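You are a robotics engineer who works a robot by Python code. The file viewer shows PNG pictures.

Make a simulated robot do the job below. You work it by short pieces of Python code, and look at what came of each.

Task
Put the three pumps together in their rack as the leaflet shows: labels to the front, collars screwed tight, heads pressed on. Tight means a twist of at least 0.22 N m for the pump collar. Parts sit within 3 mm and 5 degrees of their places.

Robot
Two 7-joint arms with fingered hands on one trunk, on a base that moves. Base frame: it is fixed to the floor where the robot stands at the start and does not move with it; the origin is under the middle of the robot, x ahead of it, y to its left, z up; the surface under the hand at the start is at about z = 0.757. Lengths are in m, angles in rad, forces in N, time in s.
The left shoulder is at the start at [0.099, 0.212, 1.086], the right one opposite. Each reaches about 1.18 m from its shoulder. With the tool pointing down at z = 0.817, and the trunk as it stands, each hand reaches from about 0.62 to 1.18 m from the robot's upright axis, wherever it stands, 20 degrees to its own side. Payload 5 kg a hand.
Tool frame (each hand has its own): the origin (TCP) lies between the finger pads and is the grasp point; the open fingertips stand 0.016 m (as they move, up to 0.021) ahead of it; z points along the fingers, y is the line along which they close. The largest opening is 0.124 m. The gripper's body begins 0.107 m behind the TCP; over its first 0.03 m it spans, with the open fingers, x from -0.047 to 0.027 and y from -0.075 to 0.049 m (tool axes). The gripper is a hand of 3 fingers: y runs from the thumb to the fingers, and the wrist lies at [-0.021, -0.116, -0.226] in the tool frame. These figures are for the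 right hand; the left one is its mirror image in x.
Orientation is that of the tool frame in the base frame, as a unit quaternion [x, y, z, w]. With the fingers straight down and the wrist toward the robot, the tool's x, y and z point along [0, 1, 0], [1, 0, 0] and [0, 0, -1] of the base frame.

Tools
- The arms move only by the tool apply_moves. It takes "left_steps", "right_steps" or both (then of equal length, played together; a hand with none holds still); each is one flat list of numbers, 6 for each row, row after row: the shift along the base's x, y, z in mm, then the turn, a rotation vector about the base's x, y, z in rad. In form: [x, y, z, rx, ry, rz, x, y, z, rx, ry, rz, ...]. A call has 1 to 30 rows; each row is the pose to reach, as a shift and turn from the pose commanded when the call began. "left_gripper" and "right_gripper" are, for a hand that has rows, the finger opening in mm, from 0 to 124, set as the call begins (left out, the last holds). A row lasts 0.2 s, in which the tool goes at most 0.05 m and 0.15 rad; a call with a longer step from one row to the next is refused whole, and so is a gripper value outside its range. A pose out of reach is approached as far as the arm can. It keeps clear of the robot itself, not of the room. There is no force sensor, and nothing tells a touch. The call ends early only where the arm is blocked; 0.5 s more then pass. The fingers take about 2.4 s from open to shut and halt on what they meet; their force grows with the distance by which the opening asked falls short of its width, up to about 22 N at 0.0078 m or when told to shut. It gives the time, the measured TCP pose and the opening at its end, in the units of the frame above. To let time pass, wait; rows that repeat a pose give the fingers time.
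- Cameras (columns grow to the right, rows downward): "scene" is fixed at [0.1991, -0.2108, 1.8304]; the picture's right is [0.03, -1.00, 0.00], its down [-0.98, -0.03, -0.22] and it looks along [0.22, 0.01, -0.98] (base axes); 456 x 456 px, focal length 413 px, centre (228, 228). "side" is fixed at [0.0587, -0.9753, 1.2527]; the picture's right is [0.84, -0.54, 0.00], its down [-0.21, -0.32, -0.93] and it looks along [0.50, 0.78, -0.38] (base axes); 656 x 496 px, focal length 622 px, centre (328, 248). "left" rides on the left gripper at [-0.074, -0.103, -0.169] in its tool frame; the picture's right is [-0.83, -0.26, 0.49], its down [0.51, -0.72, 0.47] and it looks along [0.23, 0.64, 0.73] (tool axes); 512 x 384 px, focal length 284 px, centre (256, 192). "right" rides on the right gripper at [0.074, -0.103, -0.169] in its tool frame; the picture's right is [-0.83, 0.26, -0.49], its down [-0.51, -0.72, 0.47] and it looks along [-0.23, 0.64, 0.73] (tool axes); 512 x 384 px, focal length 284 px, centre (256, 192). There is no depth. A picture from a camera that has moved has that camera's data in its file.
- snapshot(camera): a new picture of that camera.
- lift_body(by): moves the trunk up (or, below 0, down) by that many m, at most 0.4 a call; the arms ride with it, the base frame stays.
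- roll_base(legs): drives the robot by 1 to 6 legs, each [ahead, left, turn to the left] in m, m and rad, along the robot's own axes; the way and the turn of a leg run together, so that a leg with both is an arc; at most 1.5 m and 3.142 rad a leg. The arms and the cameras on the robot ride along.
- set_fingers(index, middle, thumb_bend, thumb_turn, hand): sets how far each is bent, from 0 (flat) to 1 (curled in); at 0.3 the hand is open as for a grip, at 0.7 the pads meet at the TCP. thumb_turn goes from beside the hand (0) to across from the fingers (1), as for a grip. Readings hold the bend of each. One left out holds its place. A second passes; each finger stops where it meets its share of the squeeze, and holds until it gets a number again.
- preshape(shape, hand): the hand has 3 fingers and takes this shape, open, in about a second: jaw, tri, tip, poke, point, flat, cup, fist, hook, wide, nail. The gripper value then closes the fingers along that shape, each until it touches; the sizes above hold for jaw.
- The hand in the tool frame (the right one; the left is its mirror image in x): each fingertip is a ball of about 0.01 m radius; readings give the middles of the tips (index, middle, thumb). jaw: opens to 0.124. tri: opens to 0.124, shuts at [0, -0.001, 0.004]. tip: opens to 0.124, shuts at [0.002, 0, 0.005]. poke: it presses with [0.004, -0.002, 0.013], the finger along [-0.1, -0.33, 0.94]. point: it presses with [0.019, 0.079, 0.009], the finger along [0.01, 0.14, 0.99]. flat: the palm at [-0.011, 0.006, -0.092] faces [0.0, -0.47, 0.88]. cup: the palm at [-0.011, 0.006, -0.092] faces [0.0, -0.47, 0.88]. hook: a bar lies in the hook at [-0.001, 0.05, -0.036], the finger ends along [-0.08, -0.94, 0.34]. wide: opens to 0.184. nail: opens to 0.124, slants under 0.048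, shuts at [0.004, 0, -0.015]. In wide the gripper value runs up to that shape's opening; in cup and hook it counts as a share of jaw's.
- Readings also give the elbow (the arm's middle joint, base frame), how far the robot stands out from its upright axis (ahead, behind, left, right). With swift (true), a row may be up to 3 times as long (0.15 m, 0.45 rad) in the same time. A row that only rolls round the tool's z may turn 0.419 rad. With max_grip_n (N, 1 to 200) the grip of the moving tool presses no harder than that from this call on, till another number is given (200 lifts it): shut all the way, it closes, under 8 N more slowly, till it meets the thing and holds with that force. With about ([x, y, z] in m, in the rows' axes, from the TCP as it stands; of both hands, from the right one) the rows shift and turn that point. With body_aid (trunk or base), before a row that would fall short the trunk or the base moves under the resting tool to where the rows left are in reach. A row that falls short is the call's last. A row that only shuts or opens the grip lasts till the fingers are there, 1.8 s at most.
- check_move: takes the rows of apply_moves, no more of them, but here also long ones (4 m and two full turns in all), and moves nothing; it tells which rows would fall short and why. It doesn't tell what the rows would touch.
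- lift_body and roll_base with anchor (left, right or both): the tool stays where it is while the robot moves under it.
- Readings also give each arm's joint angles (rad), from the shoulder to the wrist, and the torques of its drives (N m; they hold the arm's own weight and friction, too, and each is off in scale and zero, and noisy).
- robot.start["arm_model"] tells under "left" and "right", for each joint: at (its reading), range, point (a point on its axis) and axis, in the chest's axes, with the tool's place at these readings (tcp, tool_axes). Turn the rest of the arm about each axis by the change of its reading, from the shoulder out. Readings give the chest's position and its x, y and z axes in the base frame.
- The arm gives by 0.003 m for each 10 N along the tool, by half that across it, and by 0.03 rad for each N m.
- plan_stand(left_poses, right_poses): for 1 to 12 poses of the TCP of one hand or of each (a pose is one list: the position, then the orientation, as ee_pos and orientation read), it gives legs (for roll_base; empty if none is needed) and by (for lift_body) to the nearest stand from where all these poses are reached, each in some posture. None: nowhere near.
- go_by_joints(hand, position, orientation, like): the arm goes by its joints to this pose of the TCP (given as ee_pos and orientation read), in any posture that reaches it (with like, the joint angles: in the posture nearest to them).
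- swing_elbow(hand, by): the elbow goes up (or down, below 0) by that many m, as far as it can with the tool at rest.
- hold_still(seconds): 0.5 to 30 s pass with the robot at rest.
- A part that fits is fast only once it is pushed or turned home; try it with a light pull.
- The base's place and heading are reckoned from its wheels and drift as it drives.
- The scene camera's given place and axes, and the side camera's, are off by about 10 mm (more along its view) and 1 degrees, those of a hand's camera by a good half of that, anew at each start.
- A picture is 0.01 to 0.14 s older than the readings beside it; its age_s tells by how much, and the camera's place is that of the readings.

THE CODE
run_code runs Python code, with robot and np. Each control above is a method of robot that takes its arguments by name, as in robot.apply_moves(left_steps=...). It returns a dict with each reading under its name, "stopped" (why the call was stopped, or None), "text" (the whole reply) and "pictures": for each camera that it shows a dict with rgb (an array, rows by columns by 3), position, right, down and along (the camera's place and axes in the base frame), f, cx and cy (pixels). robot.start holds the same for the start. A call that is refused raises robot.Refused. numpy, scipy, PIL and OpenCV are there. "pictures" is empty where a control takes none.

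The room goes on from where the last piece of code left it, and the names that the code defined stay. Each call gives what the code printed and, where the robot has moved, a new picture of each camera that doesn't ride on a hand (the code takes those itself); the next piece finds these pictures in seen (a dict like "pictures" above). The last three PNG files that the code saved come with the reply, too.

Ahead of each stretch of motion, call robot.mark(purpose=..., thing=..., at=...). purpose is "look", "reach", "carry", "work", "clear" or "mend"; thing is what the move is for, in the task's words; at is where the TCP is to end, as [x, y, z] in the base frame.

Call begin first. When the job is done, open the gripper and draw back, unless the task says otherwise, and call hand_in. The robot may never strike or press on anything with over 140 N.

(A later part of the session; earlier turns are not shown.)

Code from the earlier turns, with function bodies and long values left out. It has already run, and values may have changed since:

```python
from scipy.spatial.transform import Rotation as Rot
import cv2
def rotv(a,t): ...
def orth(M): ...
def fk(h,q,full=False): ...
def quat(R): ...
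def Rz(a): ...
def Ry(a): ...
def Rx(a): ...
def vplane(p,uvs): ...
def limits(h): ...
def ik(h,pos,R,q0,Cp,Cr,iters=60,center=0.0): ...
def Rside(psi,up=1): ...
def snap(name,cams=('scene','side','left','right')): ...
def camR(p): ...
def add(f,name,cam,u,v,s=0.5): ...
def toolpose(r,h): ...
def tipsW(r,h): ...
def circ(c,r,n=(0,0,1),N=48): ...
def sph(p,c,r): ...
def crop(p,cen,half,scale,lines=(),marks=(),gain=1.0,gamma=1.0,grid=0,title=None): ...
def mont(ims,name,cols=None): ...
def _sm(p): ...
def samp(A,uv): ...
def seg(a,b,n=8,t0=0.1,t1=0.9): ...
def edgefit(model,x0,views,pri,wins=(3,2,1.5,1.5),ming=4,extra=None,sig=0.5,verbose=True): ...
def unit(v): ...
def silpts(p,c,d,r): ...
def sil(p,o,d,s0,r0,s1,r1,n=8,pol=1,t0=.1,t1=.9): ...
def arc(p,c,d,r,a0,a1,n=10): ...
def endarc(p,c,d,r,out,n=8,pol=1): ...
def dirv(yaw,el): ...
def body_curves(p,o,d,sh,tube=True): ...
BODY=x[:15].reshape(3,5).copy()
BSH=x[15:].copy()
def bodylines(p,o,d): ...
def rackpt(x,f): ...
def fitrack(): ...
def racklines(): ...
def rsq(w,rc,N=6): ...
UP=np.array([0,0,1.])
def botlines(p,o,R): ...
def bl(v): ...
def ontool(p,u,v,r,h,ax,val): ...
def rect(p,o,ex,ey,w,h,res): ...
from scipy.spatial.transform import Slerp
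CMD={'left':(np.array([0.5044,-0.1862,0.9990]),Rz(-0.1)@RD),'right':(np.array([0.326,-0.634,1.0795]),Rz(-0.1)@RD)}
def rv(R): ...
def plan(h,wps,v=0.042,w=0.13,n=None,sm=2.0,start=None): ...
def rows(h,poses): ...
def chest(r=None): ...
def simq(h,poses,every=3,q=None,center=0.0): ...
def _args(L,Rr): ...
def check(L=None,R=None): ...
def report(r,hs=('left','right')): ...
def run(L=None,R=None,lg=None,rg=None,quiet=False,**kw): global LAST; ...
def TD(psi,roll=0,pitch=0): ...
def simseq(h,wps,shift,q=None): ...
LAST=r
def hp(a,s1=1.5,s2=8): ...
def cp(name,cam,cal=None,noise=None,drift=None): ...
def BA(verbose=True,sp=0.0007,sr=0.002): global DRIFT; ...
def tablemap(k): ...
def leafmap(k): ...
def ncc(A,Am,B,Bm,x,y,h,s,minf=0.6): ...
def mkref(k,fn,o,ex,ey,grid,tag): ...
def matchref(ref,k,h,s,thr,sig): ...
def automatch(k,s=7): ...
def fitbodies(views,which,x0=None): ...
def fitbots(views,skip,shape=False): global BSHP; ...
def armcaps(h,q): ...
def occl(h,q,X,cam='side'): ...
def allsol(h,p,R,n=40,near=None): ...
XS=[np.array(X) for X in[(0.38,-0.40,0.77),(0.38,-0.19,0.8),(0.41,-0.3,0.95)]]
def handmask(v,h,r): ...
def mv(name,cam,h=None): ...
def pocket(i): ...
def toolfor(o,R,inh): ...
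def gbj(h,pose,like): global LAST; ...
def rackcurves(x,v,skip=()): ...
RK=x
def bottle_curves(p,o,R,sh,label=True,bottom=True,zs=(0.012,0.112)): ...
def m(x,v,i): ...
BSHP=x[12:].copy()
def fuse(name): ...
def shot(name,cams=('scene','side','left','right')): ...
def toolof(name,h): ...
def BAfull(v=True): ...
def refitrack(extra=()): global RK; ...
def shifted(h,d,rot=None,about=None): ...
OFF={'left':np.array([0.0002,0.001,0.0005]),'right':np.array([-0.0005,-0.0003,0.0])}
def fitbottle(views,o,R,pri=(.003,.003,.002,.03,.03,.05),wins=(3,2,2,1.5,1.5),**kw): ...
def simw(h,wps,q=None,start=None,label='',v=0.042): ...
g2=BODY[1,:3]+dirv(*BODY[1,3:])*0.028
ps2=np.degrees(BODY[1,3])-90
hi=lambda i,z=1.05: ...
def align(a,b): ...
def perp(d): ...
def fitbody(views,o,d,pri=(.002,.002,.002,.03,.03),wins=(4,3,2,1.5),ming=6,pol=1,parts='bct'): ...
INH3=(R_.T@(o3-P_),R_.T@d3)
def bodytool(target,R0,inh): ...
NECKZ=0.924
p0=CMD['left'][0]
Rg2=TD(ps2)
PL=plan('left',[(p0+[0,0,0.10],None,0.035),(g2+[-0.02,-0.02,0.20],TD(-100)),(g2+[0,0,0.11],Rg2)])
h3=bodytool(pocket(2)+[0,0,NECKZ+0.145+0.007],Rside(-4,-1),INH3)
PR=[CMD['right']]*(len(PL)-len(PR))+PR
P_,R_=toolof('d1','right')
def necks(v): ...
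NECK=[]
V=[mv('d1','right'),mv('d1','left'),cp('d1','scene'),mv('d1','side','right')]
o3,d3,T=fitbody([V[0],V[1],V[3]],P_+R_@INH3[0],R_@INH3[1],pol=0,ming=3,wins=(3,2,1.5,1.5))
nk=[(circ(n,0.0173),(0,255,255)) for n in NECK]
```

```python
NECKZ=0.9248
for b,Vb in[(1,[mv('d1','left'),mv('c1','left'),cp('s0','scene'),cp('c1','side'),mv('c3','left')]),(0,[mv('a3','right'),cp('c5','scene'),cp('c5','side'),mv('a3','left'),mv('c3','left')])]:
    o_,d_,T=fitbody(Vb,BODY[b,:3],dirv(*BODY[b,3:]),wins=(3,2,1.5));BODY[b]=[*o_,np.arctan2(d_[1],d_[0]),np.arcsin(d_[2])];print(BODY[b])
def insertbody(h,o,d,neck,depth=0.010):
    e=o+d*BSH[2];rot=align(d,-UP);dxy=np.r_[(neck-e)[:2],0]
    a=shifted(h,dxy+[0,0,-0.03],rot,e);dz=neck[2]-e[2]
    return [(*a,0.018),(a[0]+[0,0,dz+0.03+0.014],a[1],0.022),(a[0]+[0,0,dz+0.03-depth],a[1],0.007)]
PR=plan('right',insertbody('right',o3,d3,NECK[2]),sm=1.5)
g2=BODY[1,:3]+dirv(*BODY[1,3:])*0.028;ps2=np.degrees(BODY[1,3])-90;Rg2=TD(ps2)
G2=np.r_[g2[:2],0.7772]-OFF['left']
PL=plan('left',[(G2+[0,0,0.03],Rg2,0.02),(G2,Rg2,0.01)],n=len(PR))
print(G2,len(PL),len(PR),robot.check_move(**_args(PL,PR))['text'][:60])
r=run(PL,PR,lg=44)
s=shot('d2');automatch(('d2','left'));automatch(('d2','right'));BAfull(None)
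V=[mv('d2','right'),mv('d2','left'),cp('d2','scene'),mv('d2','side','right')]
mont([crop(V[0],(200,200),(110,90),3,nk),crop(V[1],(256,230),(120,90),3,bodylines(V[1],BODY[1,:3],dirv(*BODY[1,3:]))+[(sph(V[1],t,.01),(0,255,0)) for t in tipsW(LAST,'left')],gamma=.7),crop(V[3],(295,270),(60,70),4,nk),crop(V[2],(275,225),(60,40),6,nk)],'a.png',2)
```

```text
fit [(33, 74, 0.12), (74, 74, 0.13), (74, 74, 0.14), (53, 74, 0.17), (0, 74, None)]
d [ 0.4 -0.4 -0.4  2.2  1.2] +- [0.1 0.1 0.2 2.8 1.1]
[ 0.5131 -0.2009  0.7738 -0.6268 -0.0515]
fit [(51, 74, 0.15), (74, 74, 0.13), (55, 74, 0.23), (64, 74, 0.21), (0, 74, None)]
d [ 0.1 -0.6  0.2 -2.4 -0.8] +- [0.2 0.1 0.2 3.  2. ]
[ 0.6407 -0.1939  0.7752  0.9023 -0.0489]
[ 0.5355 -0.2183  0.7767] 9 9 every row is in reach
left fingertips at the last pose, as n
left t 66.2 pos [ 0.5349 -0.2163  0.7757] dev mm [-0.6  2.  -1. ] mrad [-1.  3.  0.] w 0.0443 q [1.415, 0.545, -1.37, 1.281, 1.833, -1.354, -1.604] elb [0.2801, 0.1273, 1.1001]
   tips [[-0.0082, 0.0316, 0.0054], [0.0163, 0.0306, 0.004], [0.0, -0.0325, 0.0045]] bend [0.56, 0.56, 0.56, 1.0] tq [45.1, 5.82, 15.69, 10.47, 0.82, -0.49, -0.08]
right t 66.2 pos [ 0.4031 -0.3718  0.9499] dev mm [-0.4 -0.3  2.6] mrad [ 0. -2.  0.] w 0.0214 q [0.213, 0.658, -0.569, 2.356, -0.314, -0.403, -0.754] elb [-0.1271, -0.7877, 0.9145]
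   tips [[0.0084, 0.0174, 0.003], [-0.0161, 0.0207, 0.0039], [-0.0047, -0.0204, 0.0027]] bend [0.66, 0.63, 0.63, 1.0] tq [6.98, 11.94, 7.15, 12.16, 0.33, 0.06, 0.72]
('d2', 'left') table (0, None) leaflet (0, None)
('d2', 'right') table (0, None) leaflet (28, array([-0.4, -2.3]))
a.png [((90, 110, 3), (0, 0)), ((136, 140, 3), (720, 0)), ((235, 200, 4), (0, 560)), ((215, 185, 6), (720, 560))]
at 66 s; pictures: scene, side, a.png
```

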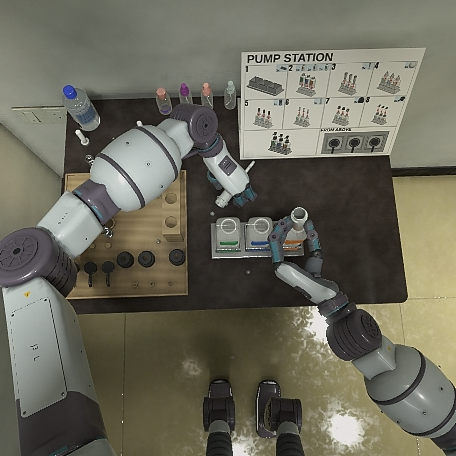

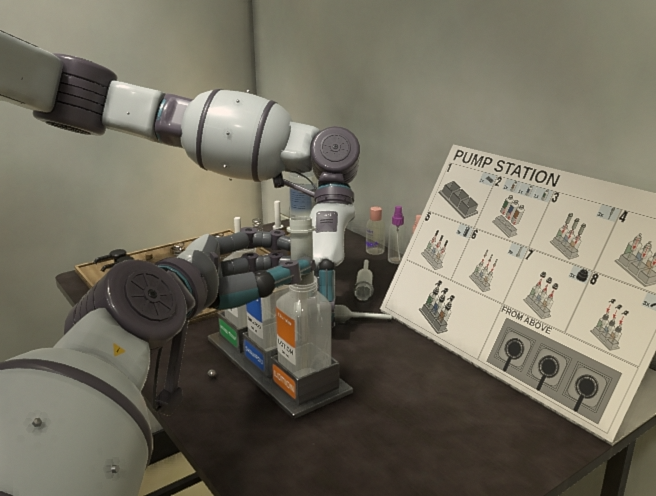

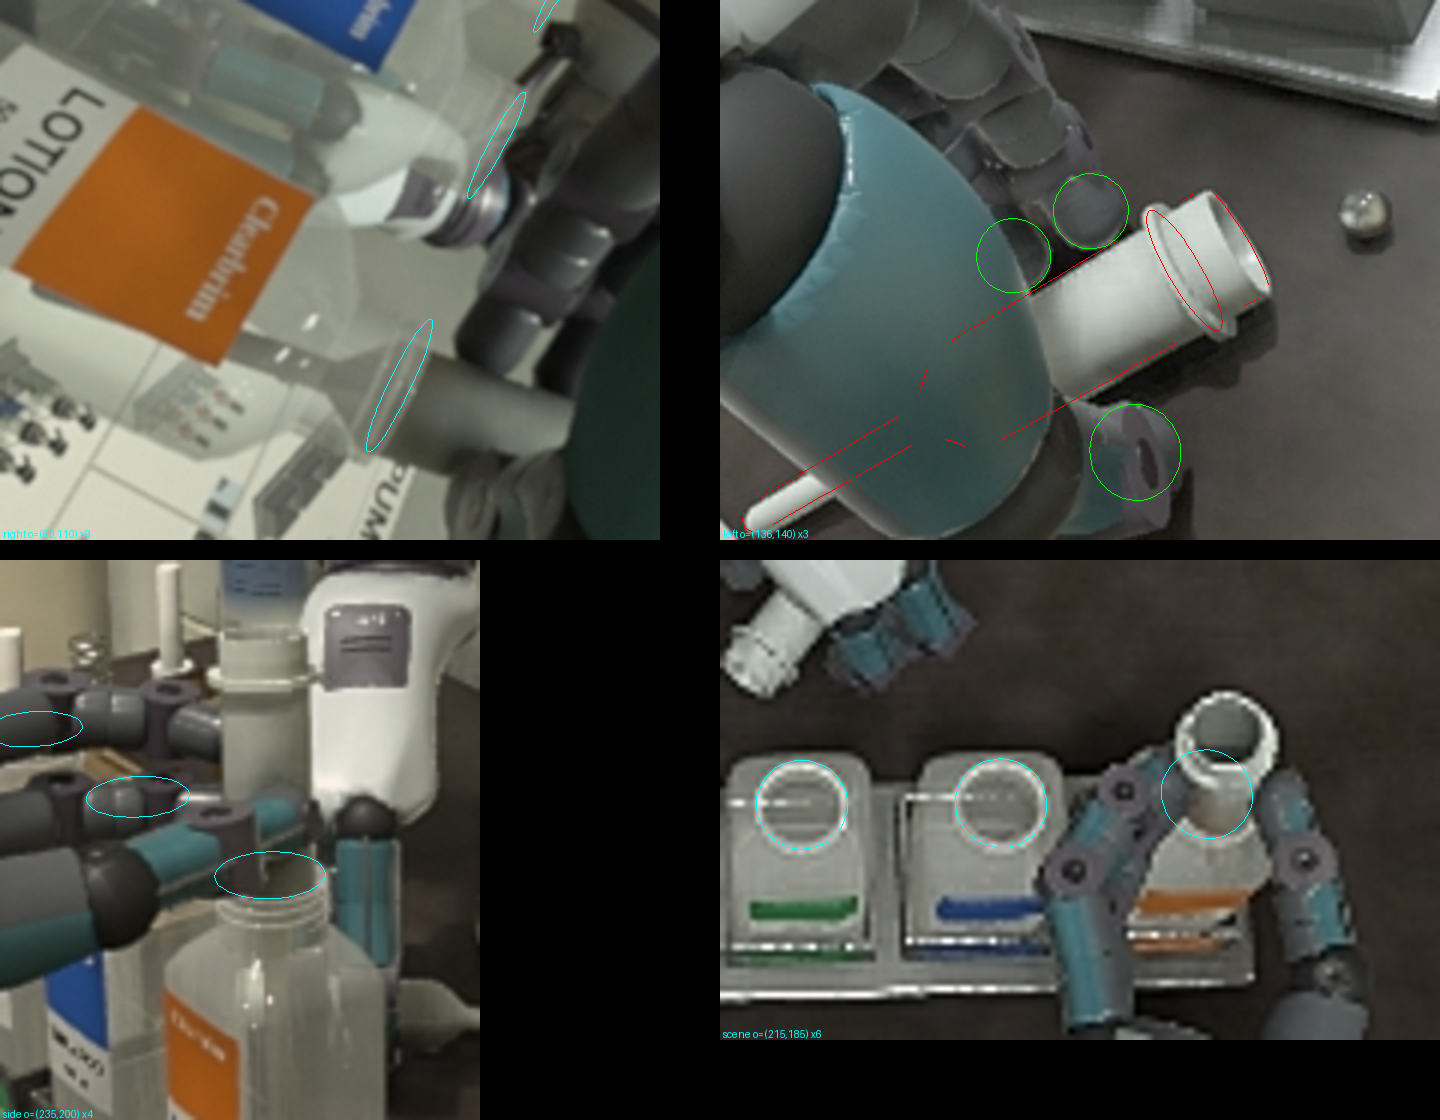

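```python
P_,R_=toolof('d2','right');print(P_-CMD['right'][0])
o0=np.array([0.4147,-0.372,0.9248+0.064]);
oo,dd,T=fitbody([V[0],V[3]],o0,-UP,pol=0,ming=3,pri=(.003,.003,.004,.05,.05),wins=(5,3,2,1.5,1.5));print(oo,dd,'barrel end',oo+dd*0.0695,NECK[2])
ob,Rb,T2=fitbottle([mv('d2','side','right'),mv('d2','right')],NECK[2]-[0,0,BSHP[2]],rotv(UP,RK[2]),bottom=False,zs=(0.05,0.11),pri=(.001,.001,.0005,.01,.01,.02));print(ob+Rb[:,2]*BSHP[2],np.degrees(rv(Rb)))
mont([crop(V[0],(205,235),(85,55),6,bodylines(V[0],oo,dd)+nk,gamma=.7)],'a.png')
mont([crop(V[0],(205,235),(85,55),6,gamma=.7)],'b.png')
mont([crop(V[3],(302,270),(30,60),8,bodylines(V[3],oo,dd)+nk,gamma=.8),crop(V[3],(302,270),(30,60),8,gamma=.8)],'c.png')
```

```text
[-0.0001 -0.0005  0.0028]
fit [(11, 74, 0.38), (49, 74, 0.23)]
d [ -1.5  -1.4  -1.    7.2 -13.6] +- [0.5 0.6 0.3 7.2 5.8]
[ 0.4132 -0.3734  0.9878] [ 0.0136 -0.0072 -0.9999] barrel end [ 0.4141 -0.3739  0.9183] [ 0.4147 -0.372   0.9249]
fit [(62, 68, 0.17), (46, 68, 0.44)]
d [-0.6 -0.7  1.  19.2 -3.3  8.1] +- [0.3 0.3 0.1 3.5 3.6 3.9]
[ 0.4135 -0.3757  0.9259] [ 1.0975 -0.22    3.5278]
a.png [((120, 180, 6), (0, 0))]
b.png [((120, 180, 6), (0, 0))]
c.png [((272, 210, 8), (0, 0)), ((272, 210, 8), (480, 0))]
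at 66 s; pictures: a.png, b.png, c.png
```

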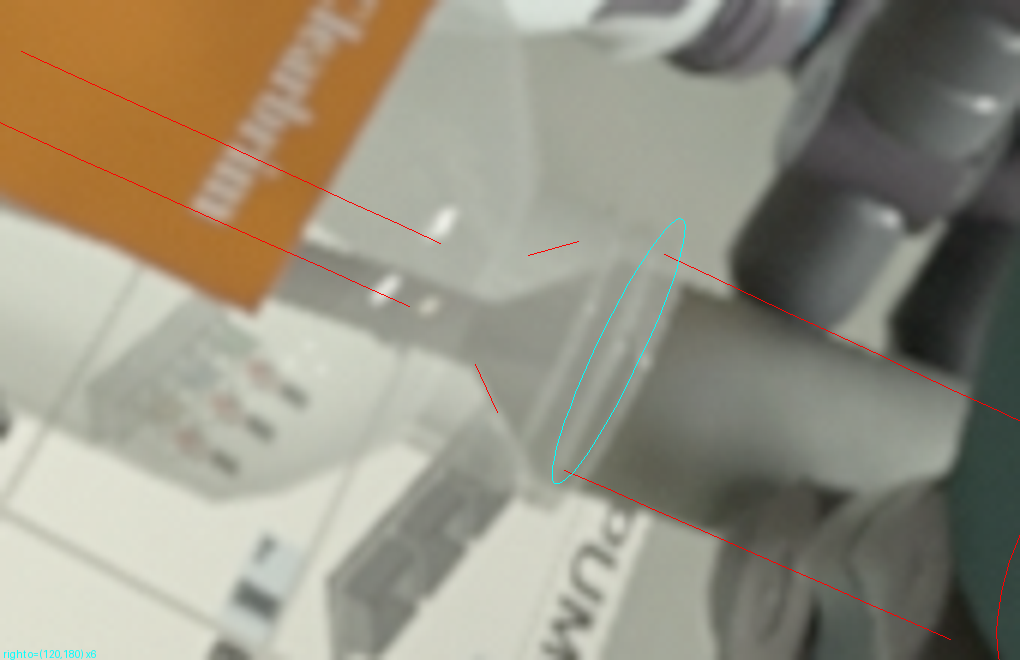

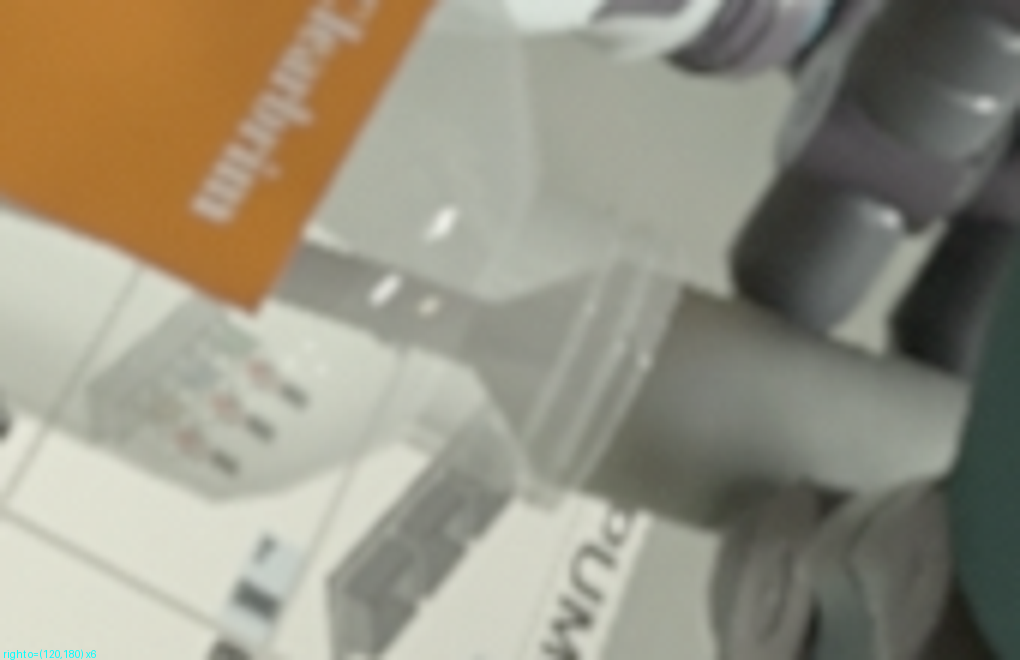

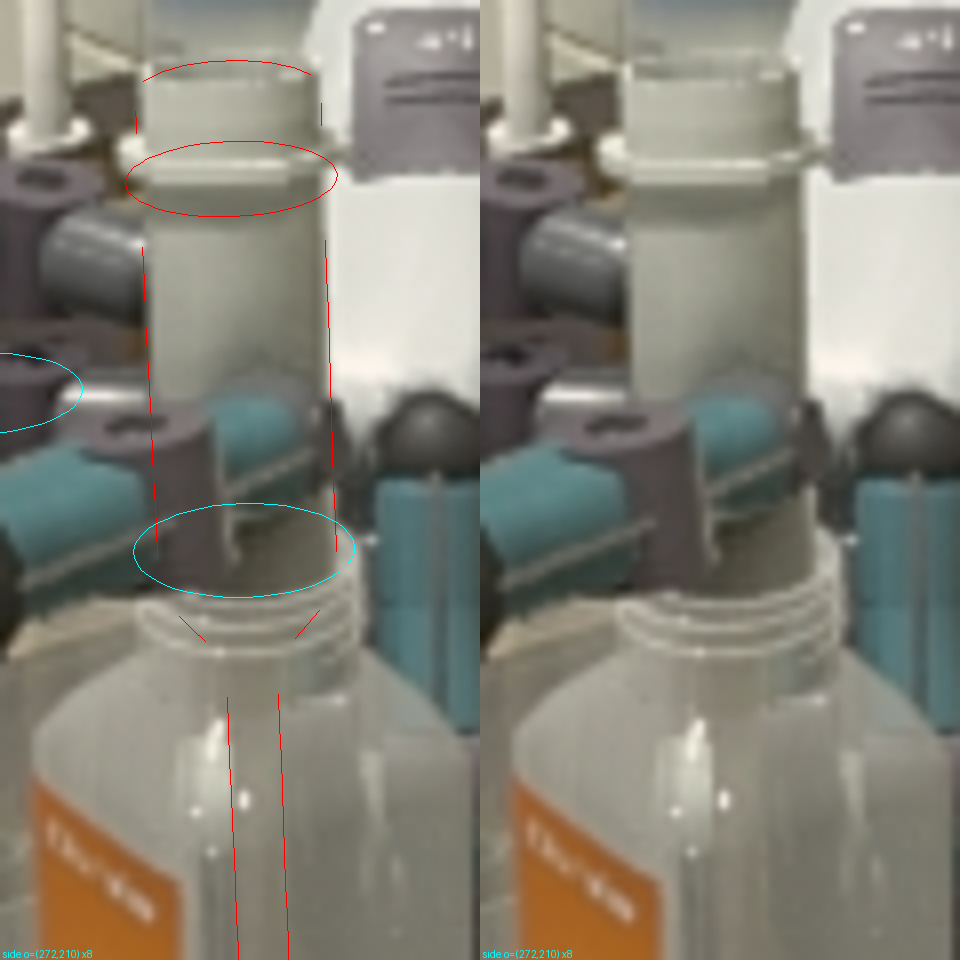

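```python
robot.mark(purpose='clear',thing='pump body in the orange bottle (right hand); left hand grips the next',at=[float(x) for x in CMD['right'][0]])
r=run([CMD['left']],[CMD['right']],lg=0,rg=40,max_grip_n=10)
s=shot('d3');automatch(('d3','right'));BAfull(None)
V=[mv('d3','right'),mv('d3','left'),cp('d3','scene'),mv('d3','side','right')]
mont([crop(V[0],(200,200),(110,90),3,nk),crop(V[1],(256,230),(120,90),3,bodylines(V[1],BODY[1,:3],dirv(*BODY[1,3:]))+[(sph(V[1],t,.01),(0,255,0)) for t in tipsW(LAST,'left')],gamma=.7),crop(V[3],(295,270),(60,70),4,nk),crop(V[2],(275,225),(60,40),6,nk)],'a.png',2)
```

```text
left t 68.0 pos [ 0.5349 -0.218   0.7782] dev mm [-0.6  0.3  1.5] mrad [-2.  1.  0.] w 0.0205 q [1.417, 0.546, -1.368, 1.283, 1.833, -1.354, -1.602] elb [0.2799, 0.1264, 1.0991]
   tips [[-0.0091, 0.0179, 0.0048], [0.016, 0.021, 0.0047], [0.0007, -0.0226, 0.004]] bend [0.64, 0.63, 0.63, 1.0] tq [43.78, 5.79, 15.06, 10.28, 0.73, -0.66, -0.04]
right t 68.0 pos [ 0.4034 -0.3713  0.9479] dev mm [-0.1  0.2  0.6] mrad [ 2.  2. -1.] w 0.0402 q [0.211, 0.658, -0.567, 2.354, -0.312, -0.401, -0.75] elb [-0.13, -0.7914, 0.9165]
   tips [[0.0082, 0.0294, 0.0049], [-0.0151, 0.0286, 0.0055], [0.0002, -0.0318, 0.0041]] bend [0.58, 0.57, 0.57, 1.0] tq [9.92, 9.86, 8.96, 15.59, -0.38, 1.39, 0.3]
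('d3', 'right') table (0, None) leaflet (28, array([-0.4, -2.7]))
a.png [((90, 110, 3), (0, 0)), ((136, 140, 3), (720, 0)), ((235, 200, 4), (0, 560)), ((215, 185, 6), (720, 560))]
at 68 s; pictures: scene, side, a.png
```

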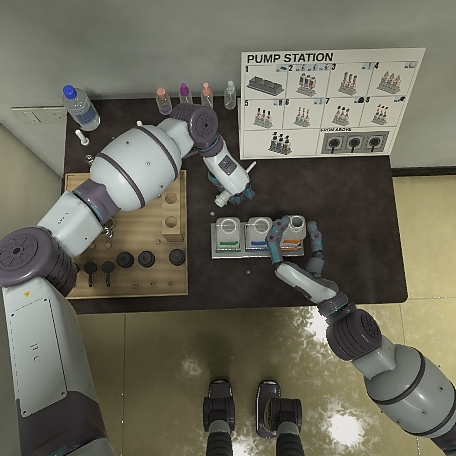

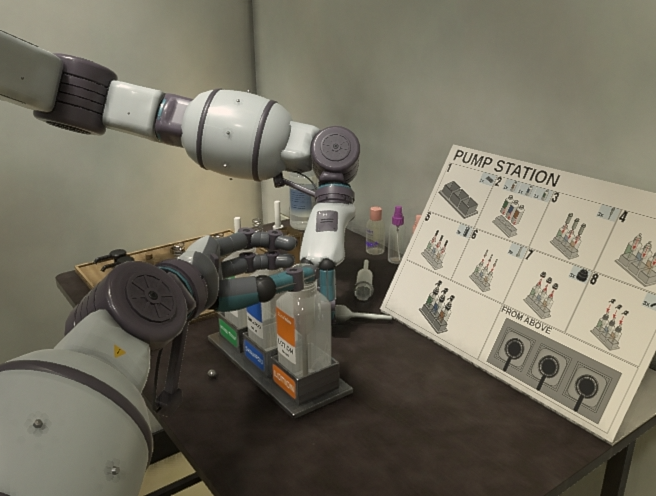

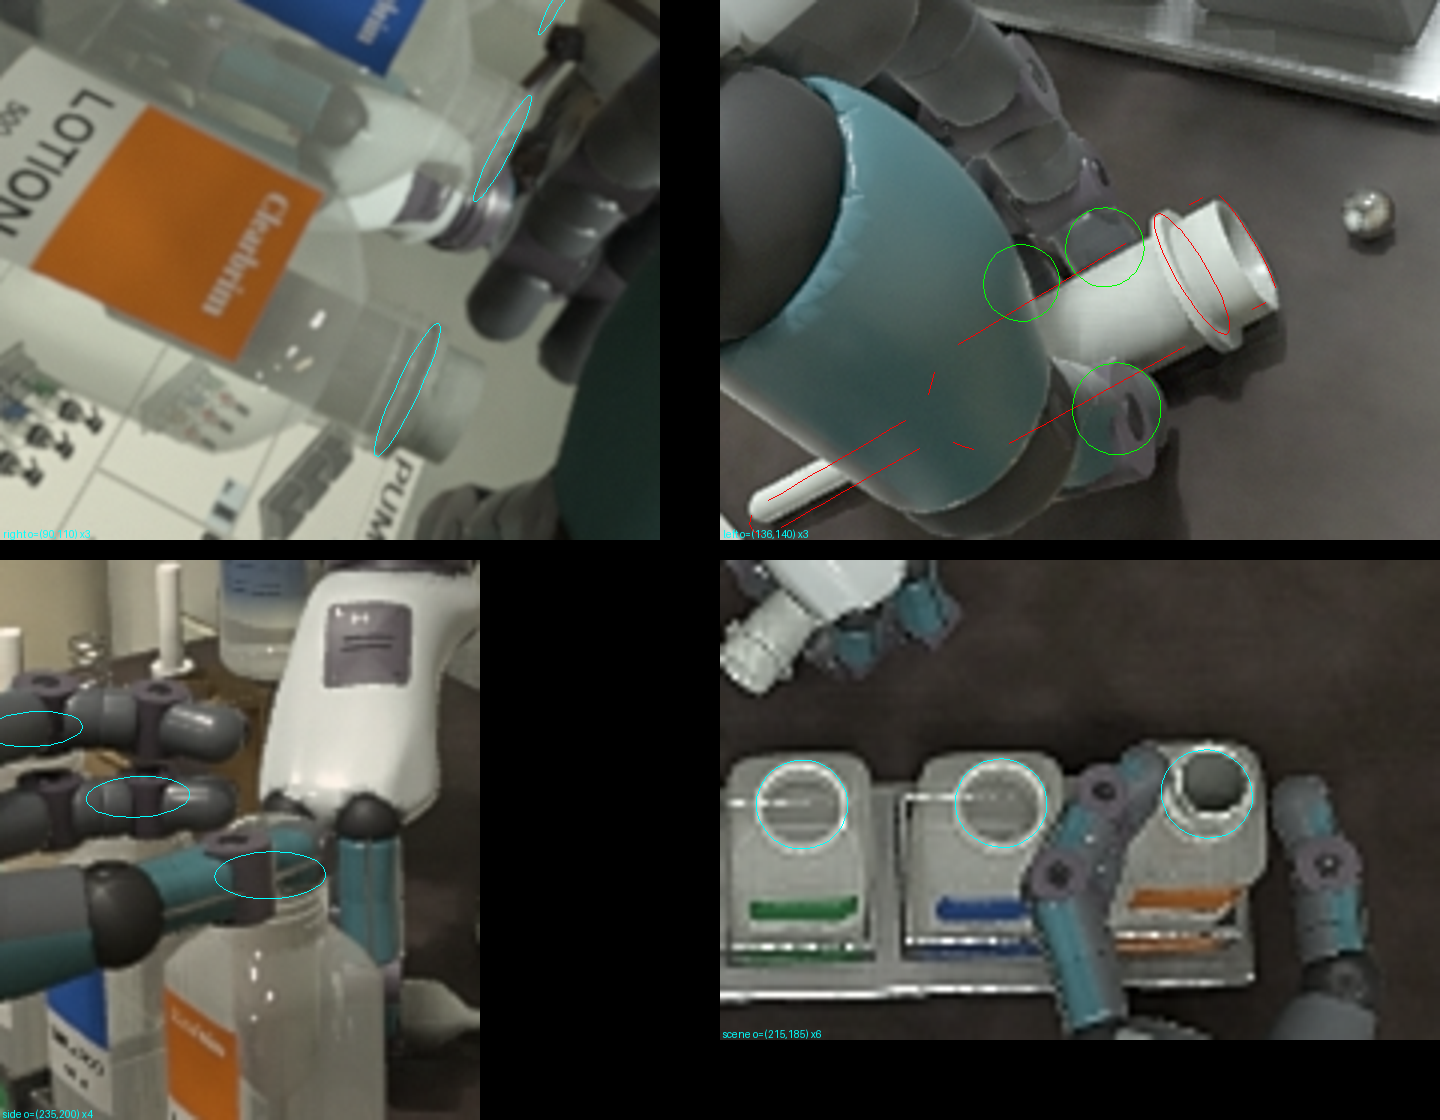

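```python
o2,d2,T=fitbody([mv('d3','left'),mv('d3','side','left'),mv('d3','scene','left')],BODY[1,:3],dirv(*BODY[1,3:]),wins=(4,3,2,1.5));print(o2,d2)
P_,R_=toolof('d3','left');INH=(R_.T@(o2-P_),R_.T@d2);print(INH,(P_-CMD['left'][0])*1000)
h2=bodytool(NECK[1]+[0,0,0.145+0.008],Rside(-168,-1),INH);print(h2[0])
p0,R0=CMD['left']
mid=Slerp([0,1],Rot.from_matrix([R0,h2[1]]))
PL=plan('left',[(p0+[0,0,0.07],None,0.025),((0.53,-0.235,1.0),mid(0.5).as_matrix()),(h2[0]+[0.045,0.005,0.012],h2[1]),(*h2,0.025)])
p0,R0=CMD['right']
PARKR=(np.array([0.29,-0.52,0.895]),Rside(-6,-1))
PR=plan('right',[(p0+[-0.065,0.003,0.0],None,0.02),PARKR],v=0.03)
simq('left',PL,3);q=simq('right',PR,3);print([occl('right',q,X) for X in XS])
print(np.array([p+R@(INH[0]+INH[1]*0.145) for p,R in PL]))
print(robot.check_move(**_args(PL,PR))['text'])
```

```text
fit [(18, 74, 0.17), (41, 74, 0.38), (37, 74, 0.15)]
d [ 1.3  1.7 -0.2 10.8 44.9] +- [0.1 0.2 0.3 4.3 3.3]
[ 0.5143 -0.1992  0.7737] [ 0.7816 -0.6222 -0.0439]
(array([-0.0283, -0.0025,  0.004 ]), array([0.998 , 0.0451, 0.0438])) [0.2594 0.4504 0.9544]
[ 0.4149 -0.2938  1.0496]
l 2 [ 0.535 -0.218  0.826] [ 1.46  0.57 -1.35  1.35  1.85 -1.39 -1.54] err 0.0 marg 0.62 elb [0.28 0.14 1.12]
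l 5 [ 0.534 -0.224  0.897] [ 1.54  0.52 -1.34  1.24  2.   -1.57 -1.33] err 0.0 marg 0.44 elb [0.31 0.12 1.15]
l 8 [ 0.531 -0.231  0.966] [ 1.59  0.44 -1.33  1.06  2.2  -1.75 -1.05] err 0.0 marg 0.25 elb [0.33 0.08 1.16]
l 11 [ 0.514 -0.247  1.014] [ 1.59  0.41 -1.33  1.    2.39 -1.82 -0.71] err 0.0 marg 0.19 elb [0.33 0.07 1.16]
l 14 [ 0.482 -0.272  1.042] [ 1.53  0.46 -1.32  1.09  2.58 -1.73 -0.36] err 0.0 marg 0.27 elb [0.31 0.09 1.14]
l 17 [ 0.439 -0.291  1.056] [ 1.46  0.55 -1.33  1.29  2.7  -1.56 -0.12] err 0.0 marg 0.16 elb [0.28 0.13 1.12]
l 19 [ 0.415 -0.294  1.05 ] [ 1.43  0.59 -1.33  1.37  2.69 -1.51 -0.12] err 0.0 marg 0.17 elb [0.27 0.15 1.11]
r 2 [ 0.364 -0.37   0.947] [ 0.11  0.65 -0.55  2.41 -0.37 -0.39 -0.76] err 0.0 marg 0.1 elb [-0.17 -0.79  0.92]
r 5 [ 0.324 -0.413  0.932] [-0.12  0.67 -0.39  2.43 -0.46 -0.23 -0.72] err 0.0 marg 0.08 elb [-0.25 -0.8   0.95]
r 8 [ 0.298 -0.494  0.904] [-0.35  0.62 -0.12  2.36 -0.5   0.06 -0.69] err 0.0 marg 0.15 elb [-0.33 -0.79  0.98]
r 10 [ 0.29  -0.52   0.895] [-0.41  0.59 -0.04  2.33 -0.5   0.16 -0.7 ] err 0.0 marg 0.18 elb [-0.35 -0.78  0.99]
[np.float64(0.055), np.float64(0.054), np.float64(0.134)]
[[ 0.6274 -0.2898  0.773 ]
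 [ 0.6274 -0.2898  0.7911]
 [ 0.6275 -0.2898  0.8157]
 [ 0.628  -0.2889  0.8356]
 [ 0.6283 -0.2865  0.8488]
 [ 0.6271 -0.2832  0.8594]
 [ 0.6243 -0.2797  0.8703]
 [ 0.6197 -0.276   0.8817]
 [ 0.6135 -0.2722  0.8938]
 [ 0.6049 -0.2689  0.9056]
 [ 0.5907 -0.2682  0.9125]
 [ 0.5712 -0.2701  0.9149]
 [ 0.5499 -0.2727  0.9176]
 [ 0.5276 -0.2757  0.9218]
 [ 0.5046 -0.2792  0.9275]
 [ 0.481  -0.2833  0.9348]
 [ 0.4572 -0.2876  0.9402]
 [ 0.4333 -0.291   0.939 ]
 [ 0.4159 -0.293   0.9344]
 [ 0.4095 -0.2937  0.9328]]
every row is in reach
left fingertips at the last pose, as now bent (base frame): [[0.413, -0.313, 1.058], [0.415, -0.314, 1.033], [0.406, -0.272, 1.051]]
right fingertips at the last pose, as now bent (base frame): [[0.298, -0.492, 0.887], [0.298, -0.492, 0.91], [0.291, -0.551, 0.895]]
at 68 s; pictures: scene, side
```

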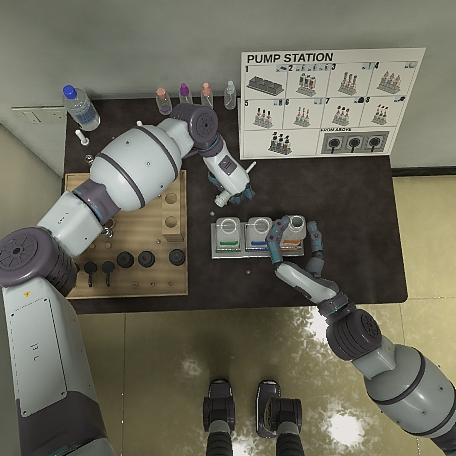

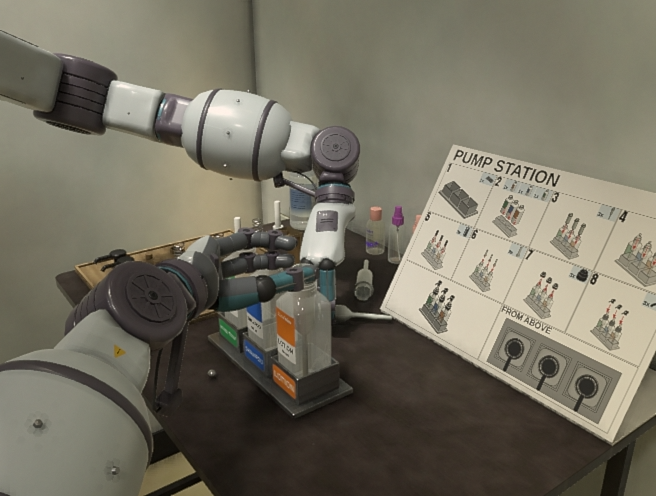

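```python
W=np.array([p+R@[0.021,-0.116,-0.226] for p,R in PL]);print(W[W[:,0].argmax()])
PARKR=(np.array([0.34,-0.54,0.93]),Rside(-22,-1))
p0,R0=CMD['right']
PR=plan('right',[(p0+[-0.068,0.003,0.003],None,0.02),(p0+[-0.075,-0.06,0.003],Rz(-8)@R0),PARKR],v=0.03)
q=simq('right',PR,2);oc=[occl('right',q,X) for X in XS];print(oc)
if W[:,0].max()<0.745 and q[5]<-0.15 and min(oc)>0:
    robot.mark(purpose='carry',thing='pump body to the blue bottle',at=[0.415,-0.294,0.965])
    r=run(PL,PR)
    s=shot('e1');automatch(('e1','left'));automatch(('e1','right'));BAfull(None)
    P_,R_=toolof('e1','left');V=[mv('e1','left'),mv('e1','side','left'),mv('e1','right'),cp('e1','scene')]
    o2,d2,T=fitbody(V[:2],P_+R_@INH[0],R_@INH[1],pol=0,ming=3,wins=(4,3,2,1.5,1.5));print(o2,d2,'end',o2+d2*0.0695,'tip',o2+d2*0.145,NECK[1])
    mont([crop(V[0],(256,192),(256,192),2,bodylines(V[0],o2,d2)+nk,list(T[0]))],'left.png')
    mont([crop(V[1],(270,200),(60,90),4,bodylines(V[1],o2,d2)+nk,list(T[1])),crop(V[3],(260,220),(45,35),6,[circ(o2-d2*0.014,0.0137,d2)]+nk),crop(V[2],(256,192),(256,192),1,bodylines(V[2],o2,d2)+nk)],'a.png')
```

```text
[ 0.7242 -0.1361  1.1224]
r 1 [ 0.386 -0.371  0.948] [ 0.17  0.66 -0.56  2.38 -0.34 -0.4  -0.76] err 0.0 marg 0.13 elb [-0.14 -0.79  0.92]
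r 3 [ 0.349 -0.37   0.95 ] [ 0.07  0.65 -0.54  2.44 -0.39 -0.39 -0.76] err 0.0 marg 0.08 elb [-0.18 -0.79  0.92]
r 5 [ 0.332 -0.404  0.95 ] [-0.06  0.62 -0.44  2.47 -0.46 -0.37 -0.74] err 0.0 marg 0.04 elb [-0.23 -0.78  0.93]
r 7 [ 0.331 -0.46   0.945] [-0.18  0.58 -0.29  2.47 -0.52 -0.32 -0.71] err 0.0 marg 0.05 elb [-0.28 -0.76  0.94]
r 9 [ 0.337 -0.514  0.935] [-0.25  0.51 -0.15  2.42 -0.57 -0.22 -0.68] err 0.0 marg 0.09 elb [-0.31 -0.74  0.94]
r 11 [ 0.34 -0.54  0.93] [-0.27  0.47 -0.09  2.4  -0.59 -0.17 -0.67] err 0.0 marg 0.12 elb [-0.32 -0.72  0.94]
[np.float64(0.022), np.float64(0.007), np.float64(0.077)]
left t 72.5 pos [ 0.4135 -0.2938  1.0496] dev mm [-1.4  0.   0. ] mrad [-1. -1. -3.] w 0.0215 q [1.309, 0.552, -1.129, 1.374, 2.559, -1.573, -0.014] elb [0.2585, 0.131, 1.0745]
   tips [[-0.0076, 0.0184, 0.0046], [0.016, 0.021, 0.0047], [0.0007, -0.0226, 0.004]] bend [0.64, 0.63, 0.63, 1.0] tq [43.42, 5.43, 15.87, 13.04, 1.72, -0.33, -0.22]
right t 72.5 pos [ 0.3401 -0.5397  0.9295] dev mm [ 0.1  0.3 -0.5] mrad [ 1. -0.  1.] w 0.0402 q [-0.279, 0.463, -0.093, 2.396, -0.592, -0.168, -0.675] elb [-0.3252, -0.7229, 0.9375]
   tips [[0.0082, 0.0294, 0.0049], [-0.0151, 0.0286, 0.0055], [0.0002, -0.0318, 0.0041]] bend [0.57, 0.57, 0.57, 1.0] tq [-2.89, 8.45, 6.45, 17.32, -0.22, 0.96, 0.42]
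('e1', 'left') table (0, None) leaflet (0, None)
('e1', 'right') table (0, None) leaflet (56, array([-0. , -3.3]))
fit [(17, 74, 0.16), (53, 74, 0.23)]
d [  1.1   0.9  -0.9 -12.5  11. ] +- [0.4 0.4 0.1 6.7 5.1]
[ 0.4103 -0.2918  1.0772] [-0.011   0.012  -0.9999] end [ 0.4096 -0.291   1.0077] tip [ 0.4087 -0.29    0.9322] [ 0.4095 -0.2937  0.9248]
left.png [((0, 0, 2), (0, 0))]
a.png [((210, 110, 4), (0, 0)), ((215, 185, 6), (540, 0)), ((0, 0, 1), (1080, 0))]
at 73 s; pictures: scene, side, left.png, a.png
```

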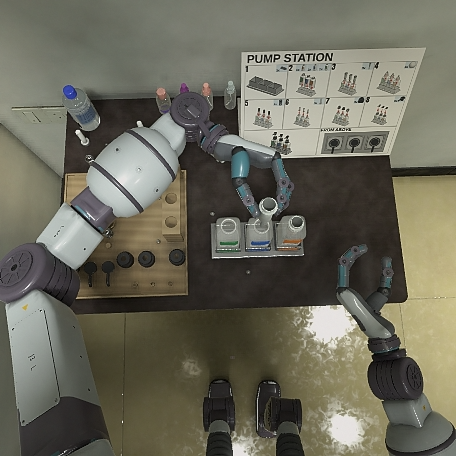

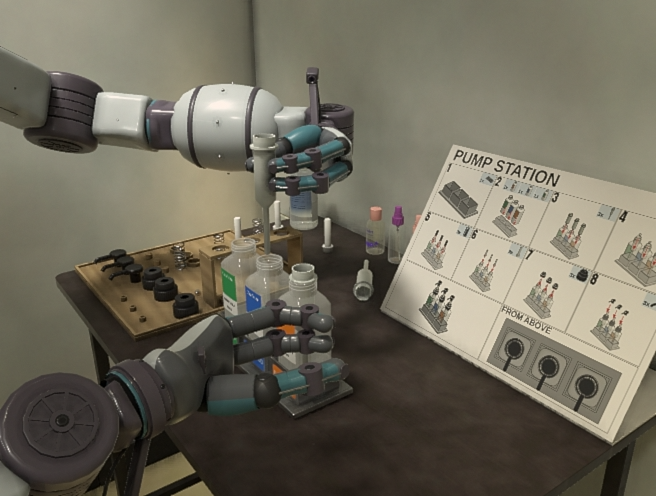

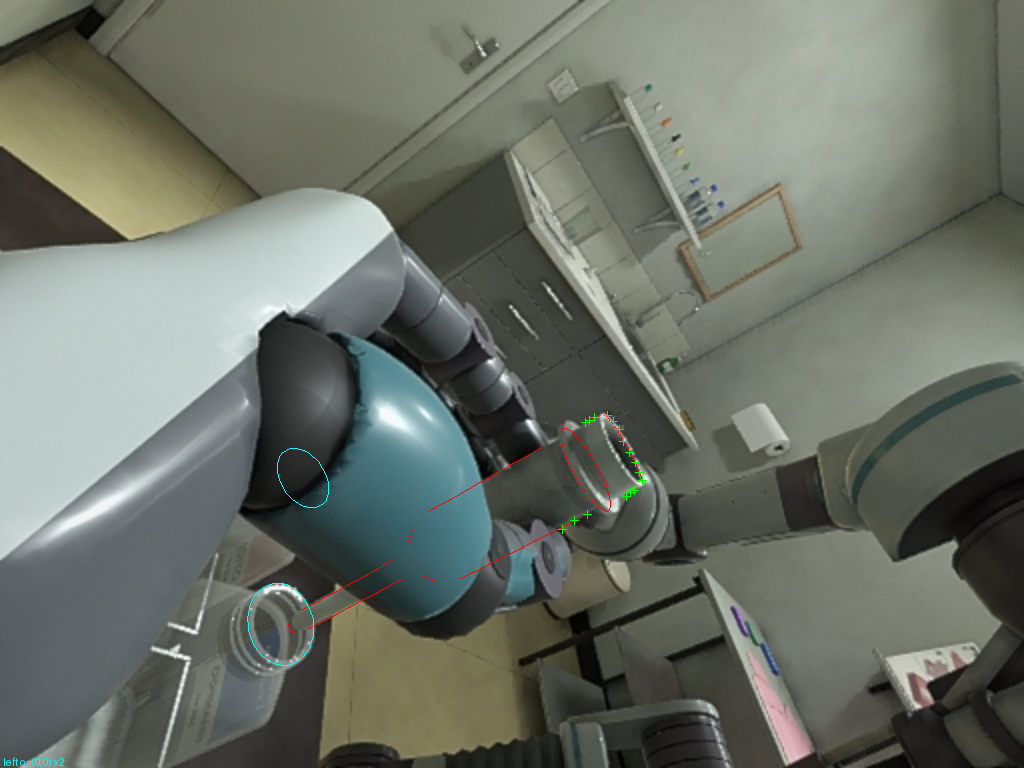

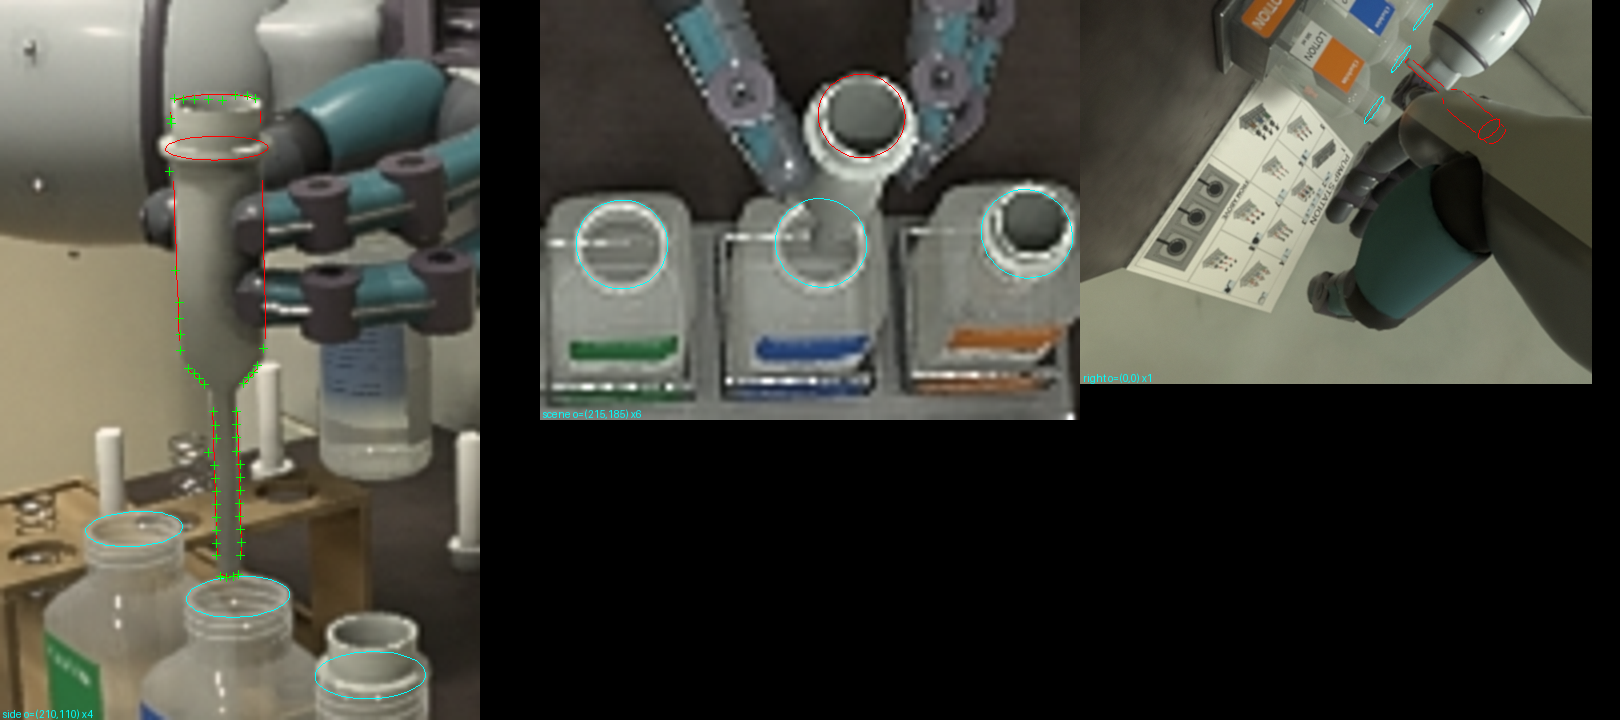

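```python
def fitbody2(views,o,d,pri=(.002,.002,.002,.03,.03),wins=(4,3,2,1.5,1.5),ming=3):
    a,b=perp(d);top,rb,Lb,Lc,rt,Lt=BSH
    def m(x,v,i):
        O=o+x[:3];D=unit(d+a*x[3]+b*x[4])
        if v['cam']=='scene':return [(arc(v,O-D*top,D,0.0113,-180,180,20),0)]
        c=sil(v,O,D,0.004,rb,Lb,rb,12,0,.05,.95)+sil(v,O,D,-top,rb,-0.004,rb,3,0,.25,.6)+[endarc(v,O-D*top,D,rb,-1,8,0)]+sil(v,O,D,Lb,rb,Lc,rt,4,0,.25,.75)
        return c+sil(v,O,D,Lc,rt,Lt,rt,24,0,.05,.95)
    x,s,T=edgefit(m,np.zeros(5),views,pri,wins=wins,ming=ming);print('d',np.round(x*1000,1),'+-',np.round(s*1000,1))
    return o+x[:3],unit(d+a*x[3]+b*x[4]),T
v=mv('e1','left');cv2.circle(v['mask'].view(np.uint8),(158,308),14,1,-1)
o2,d2,T=fitbody2([v,V[1],V[3]],o2,d2);print(o2,d2,'end',o2+d2*0.0695,'tip',o2+d2*0.145,NECK[1])
mont([crop(v,(160,300),(45,40),8,bodylines(v,o2,d2)+nk,list(T[0]),gamma=.7),crop(v,(295,240),(45,40),8,bodylines(v,o2,d2)+nk,list(T[0]),gamma=.7),crop(V[3],(262,215),(22,22),12,[circ(o2-d2*0.014,0.0137,d2)]+nk,list(T[2])),crop(V[1],(267,250),(30,30),10,bodylines(v,o2,d2)[-4:]+nk,list(T[1]))],'a.png',2)
```

```text
fit [(33, 94, 0.26), (72, 94, 0.31), (18, 20, 0.51)]
d [-0.6 -0.6  0.1  1.4 -2.4] +- [0.3 0.2 0.2 3.4 3.2]
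[ 0.4097 -0.2923  1.0774] [-0.0087  0.0106 -0.9999] end [ 0.4091 -0.2916  1.0079] tip [ 0.4085 -0.2908  0.9324] [ 0.4095 -0.2937  0.9248]
a.png [((115, 260, 8), (0, 0)), ((250, 200, 8), (720, 0)), ((240, 193, 12), (0, 640)), ((237, 220, 10), (720, 640))]
at 73 s; pictures: a.png
```

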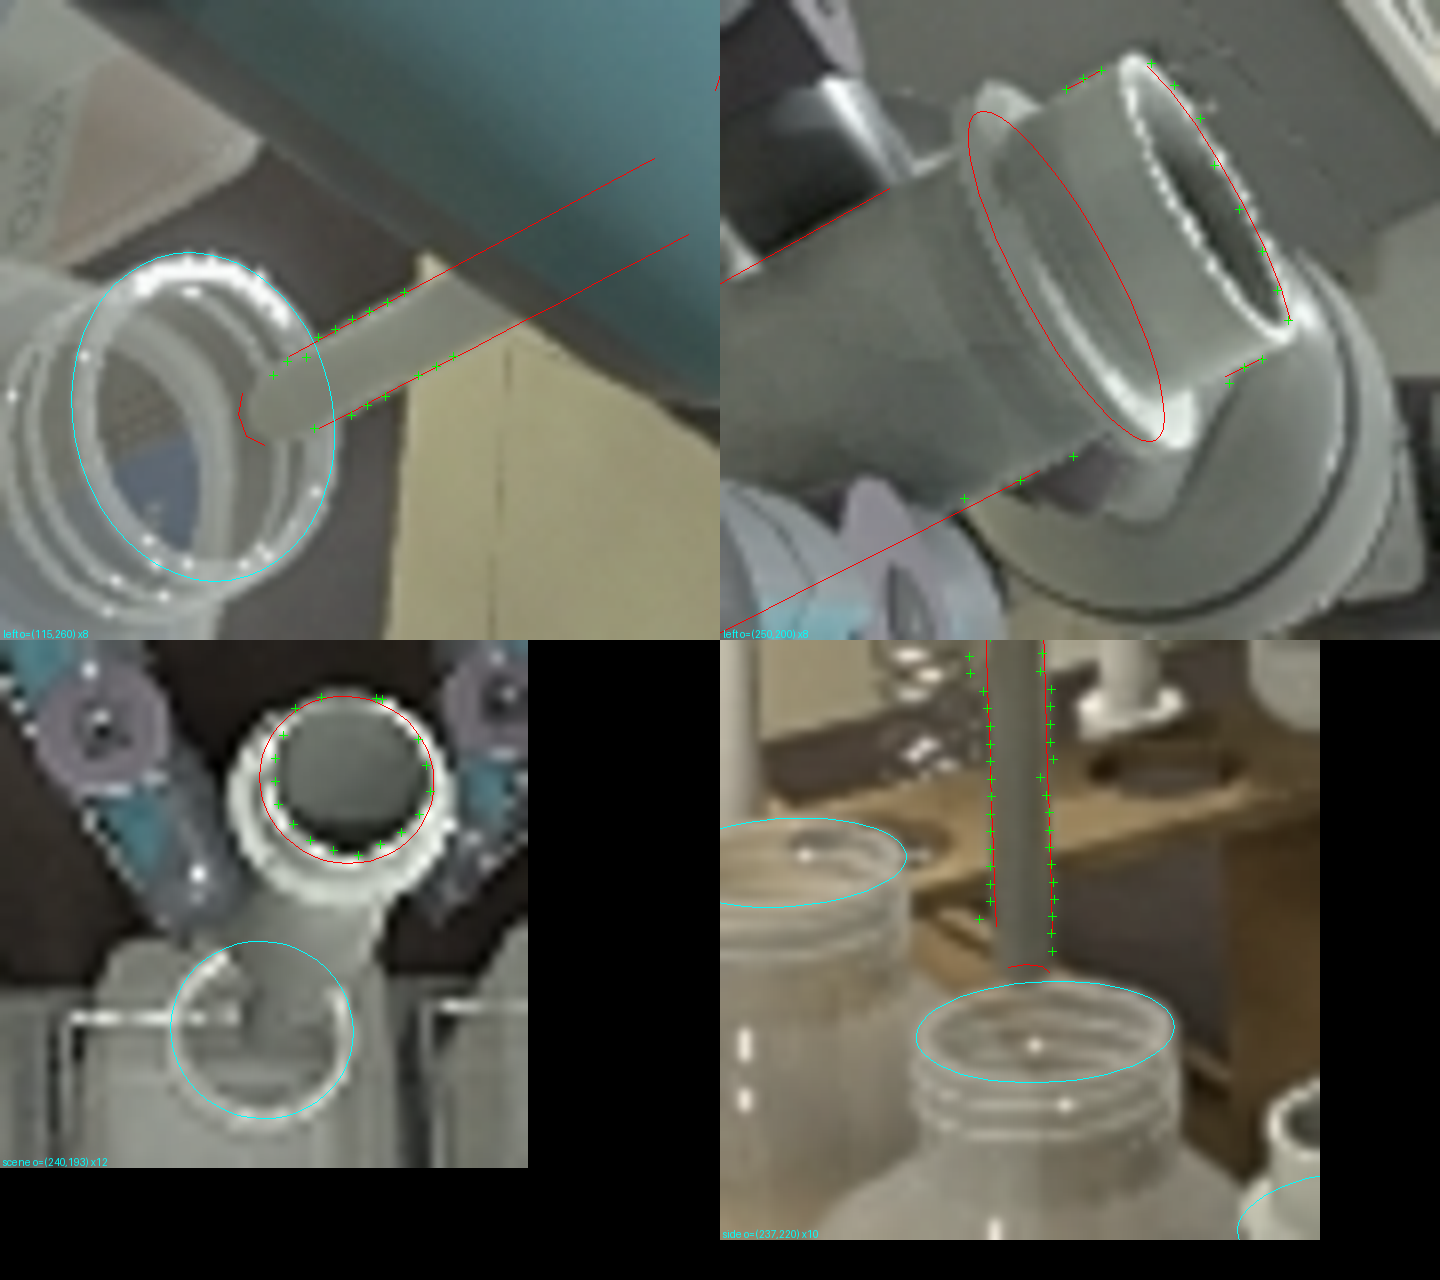

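```python
r=run(plan('left',insertbody('left',o2,d2,NECK[1],0.006),sm=1.5))
s=shot('e2')
V=[mv('e2','left'),mv('e2','side','left'),mv('e2','right'),cp('e2','scene')]
mont([crop(V[0],(256,260),(110,80),3,nk,gamma=.8),crop(V[1],(270,255),(50,60),5,nk),crop(V[3],(262,215),(45,35),6,nk)],'a.png')
```

```text
left t 74.4 pos [ 0.4152 -0.2952  0.9609] dev mm [0.2 0.3 0.4] mrad [ 1.  1. -0.] w 0.0215 q [1.244, 0.494, -1.154, 1.236, 2.496, -1.616, -0.152] elb [0.2511, 0.1064, 1.0381]
   tips [[-0.0076, 0.0184, 0.0046], [0.0154, 0.0198, 0.0033], [-0.001, -0.0226, 0.0043]] bend [0.64, 0.64, 0.63, 1.0] tq [42.49, 6.35, 13.89, 13.43, 1.52, -0.8, -0.23]
a.png [((146, 180, 3), (0, 0)), ((220, 195, 5), (660, 0)), ((217, 180, 6), (1320, 0))]
at 74 s; pictures: scene, side, a.png
```

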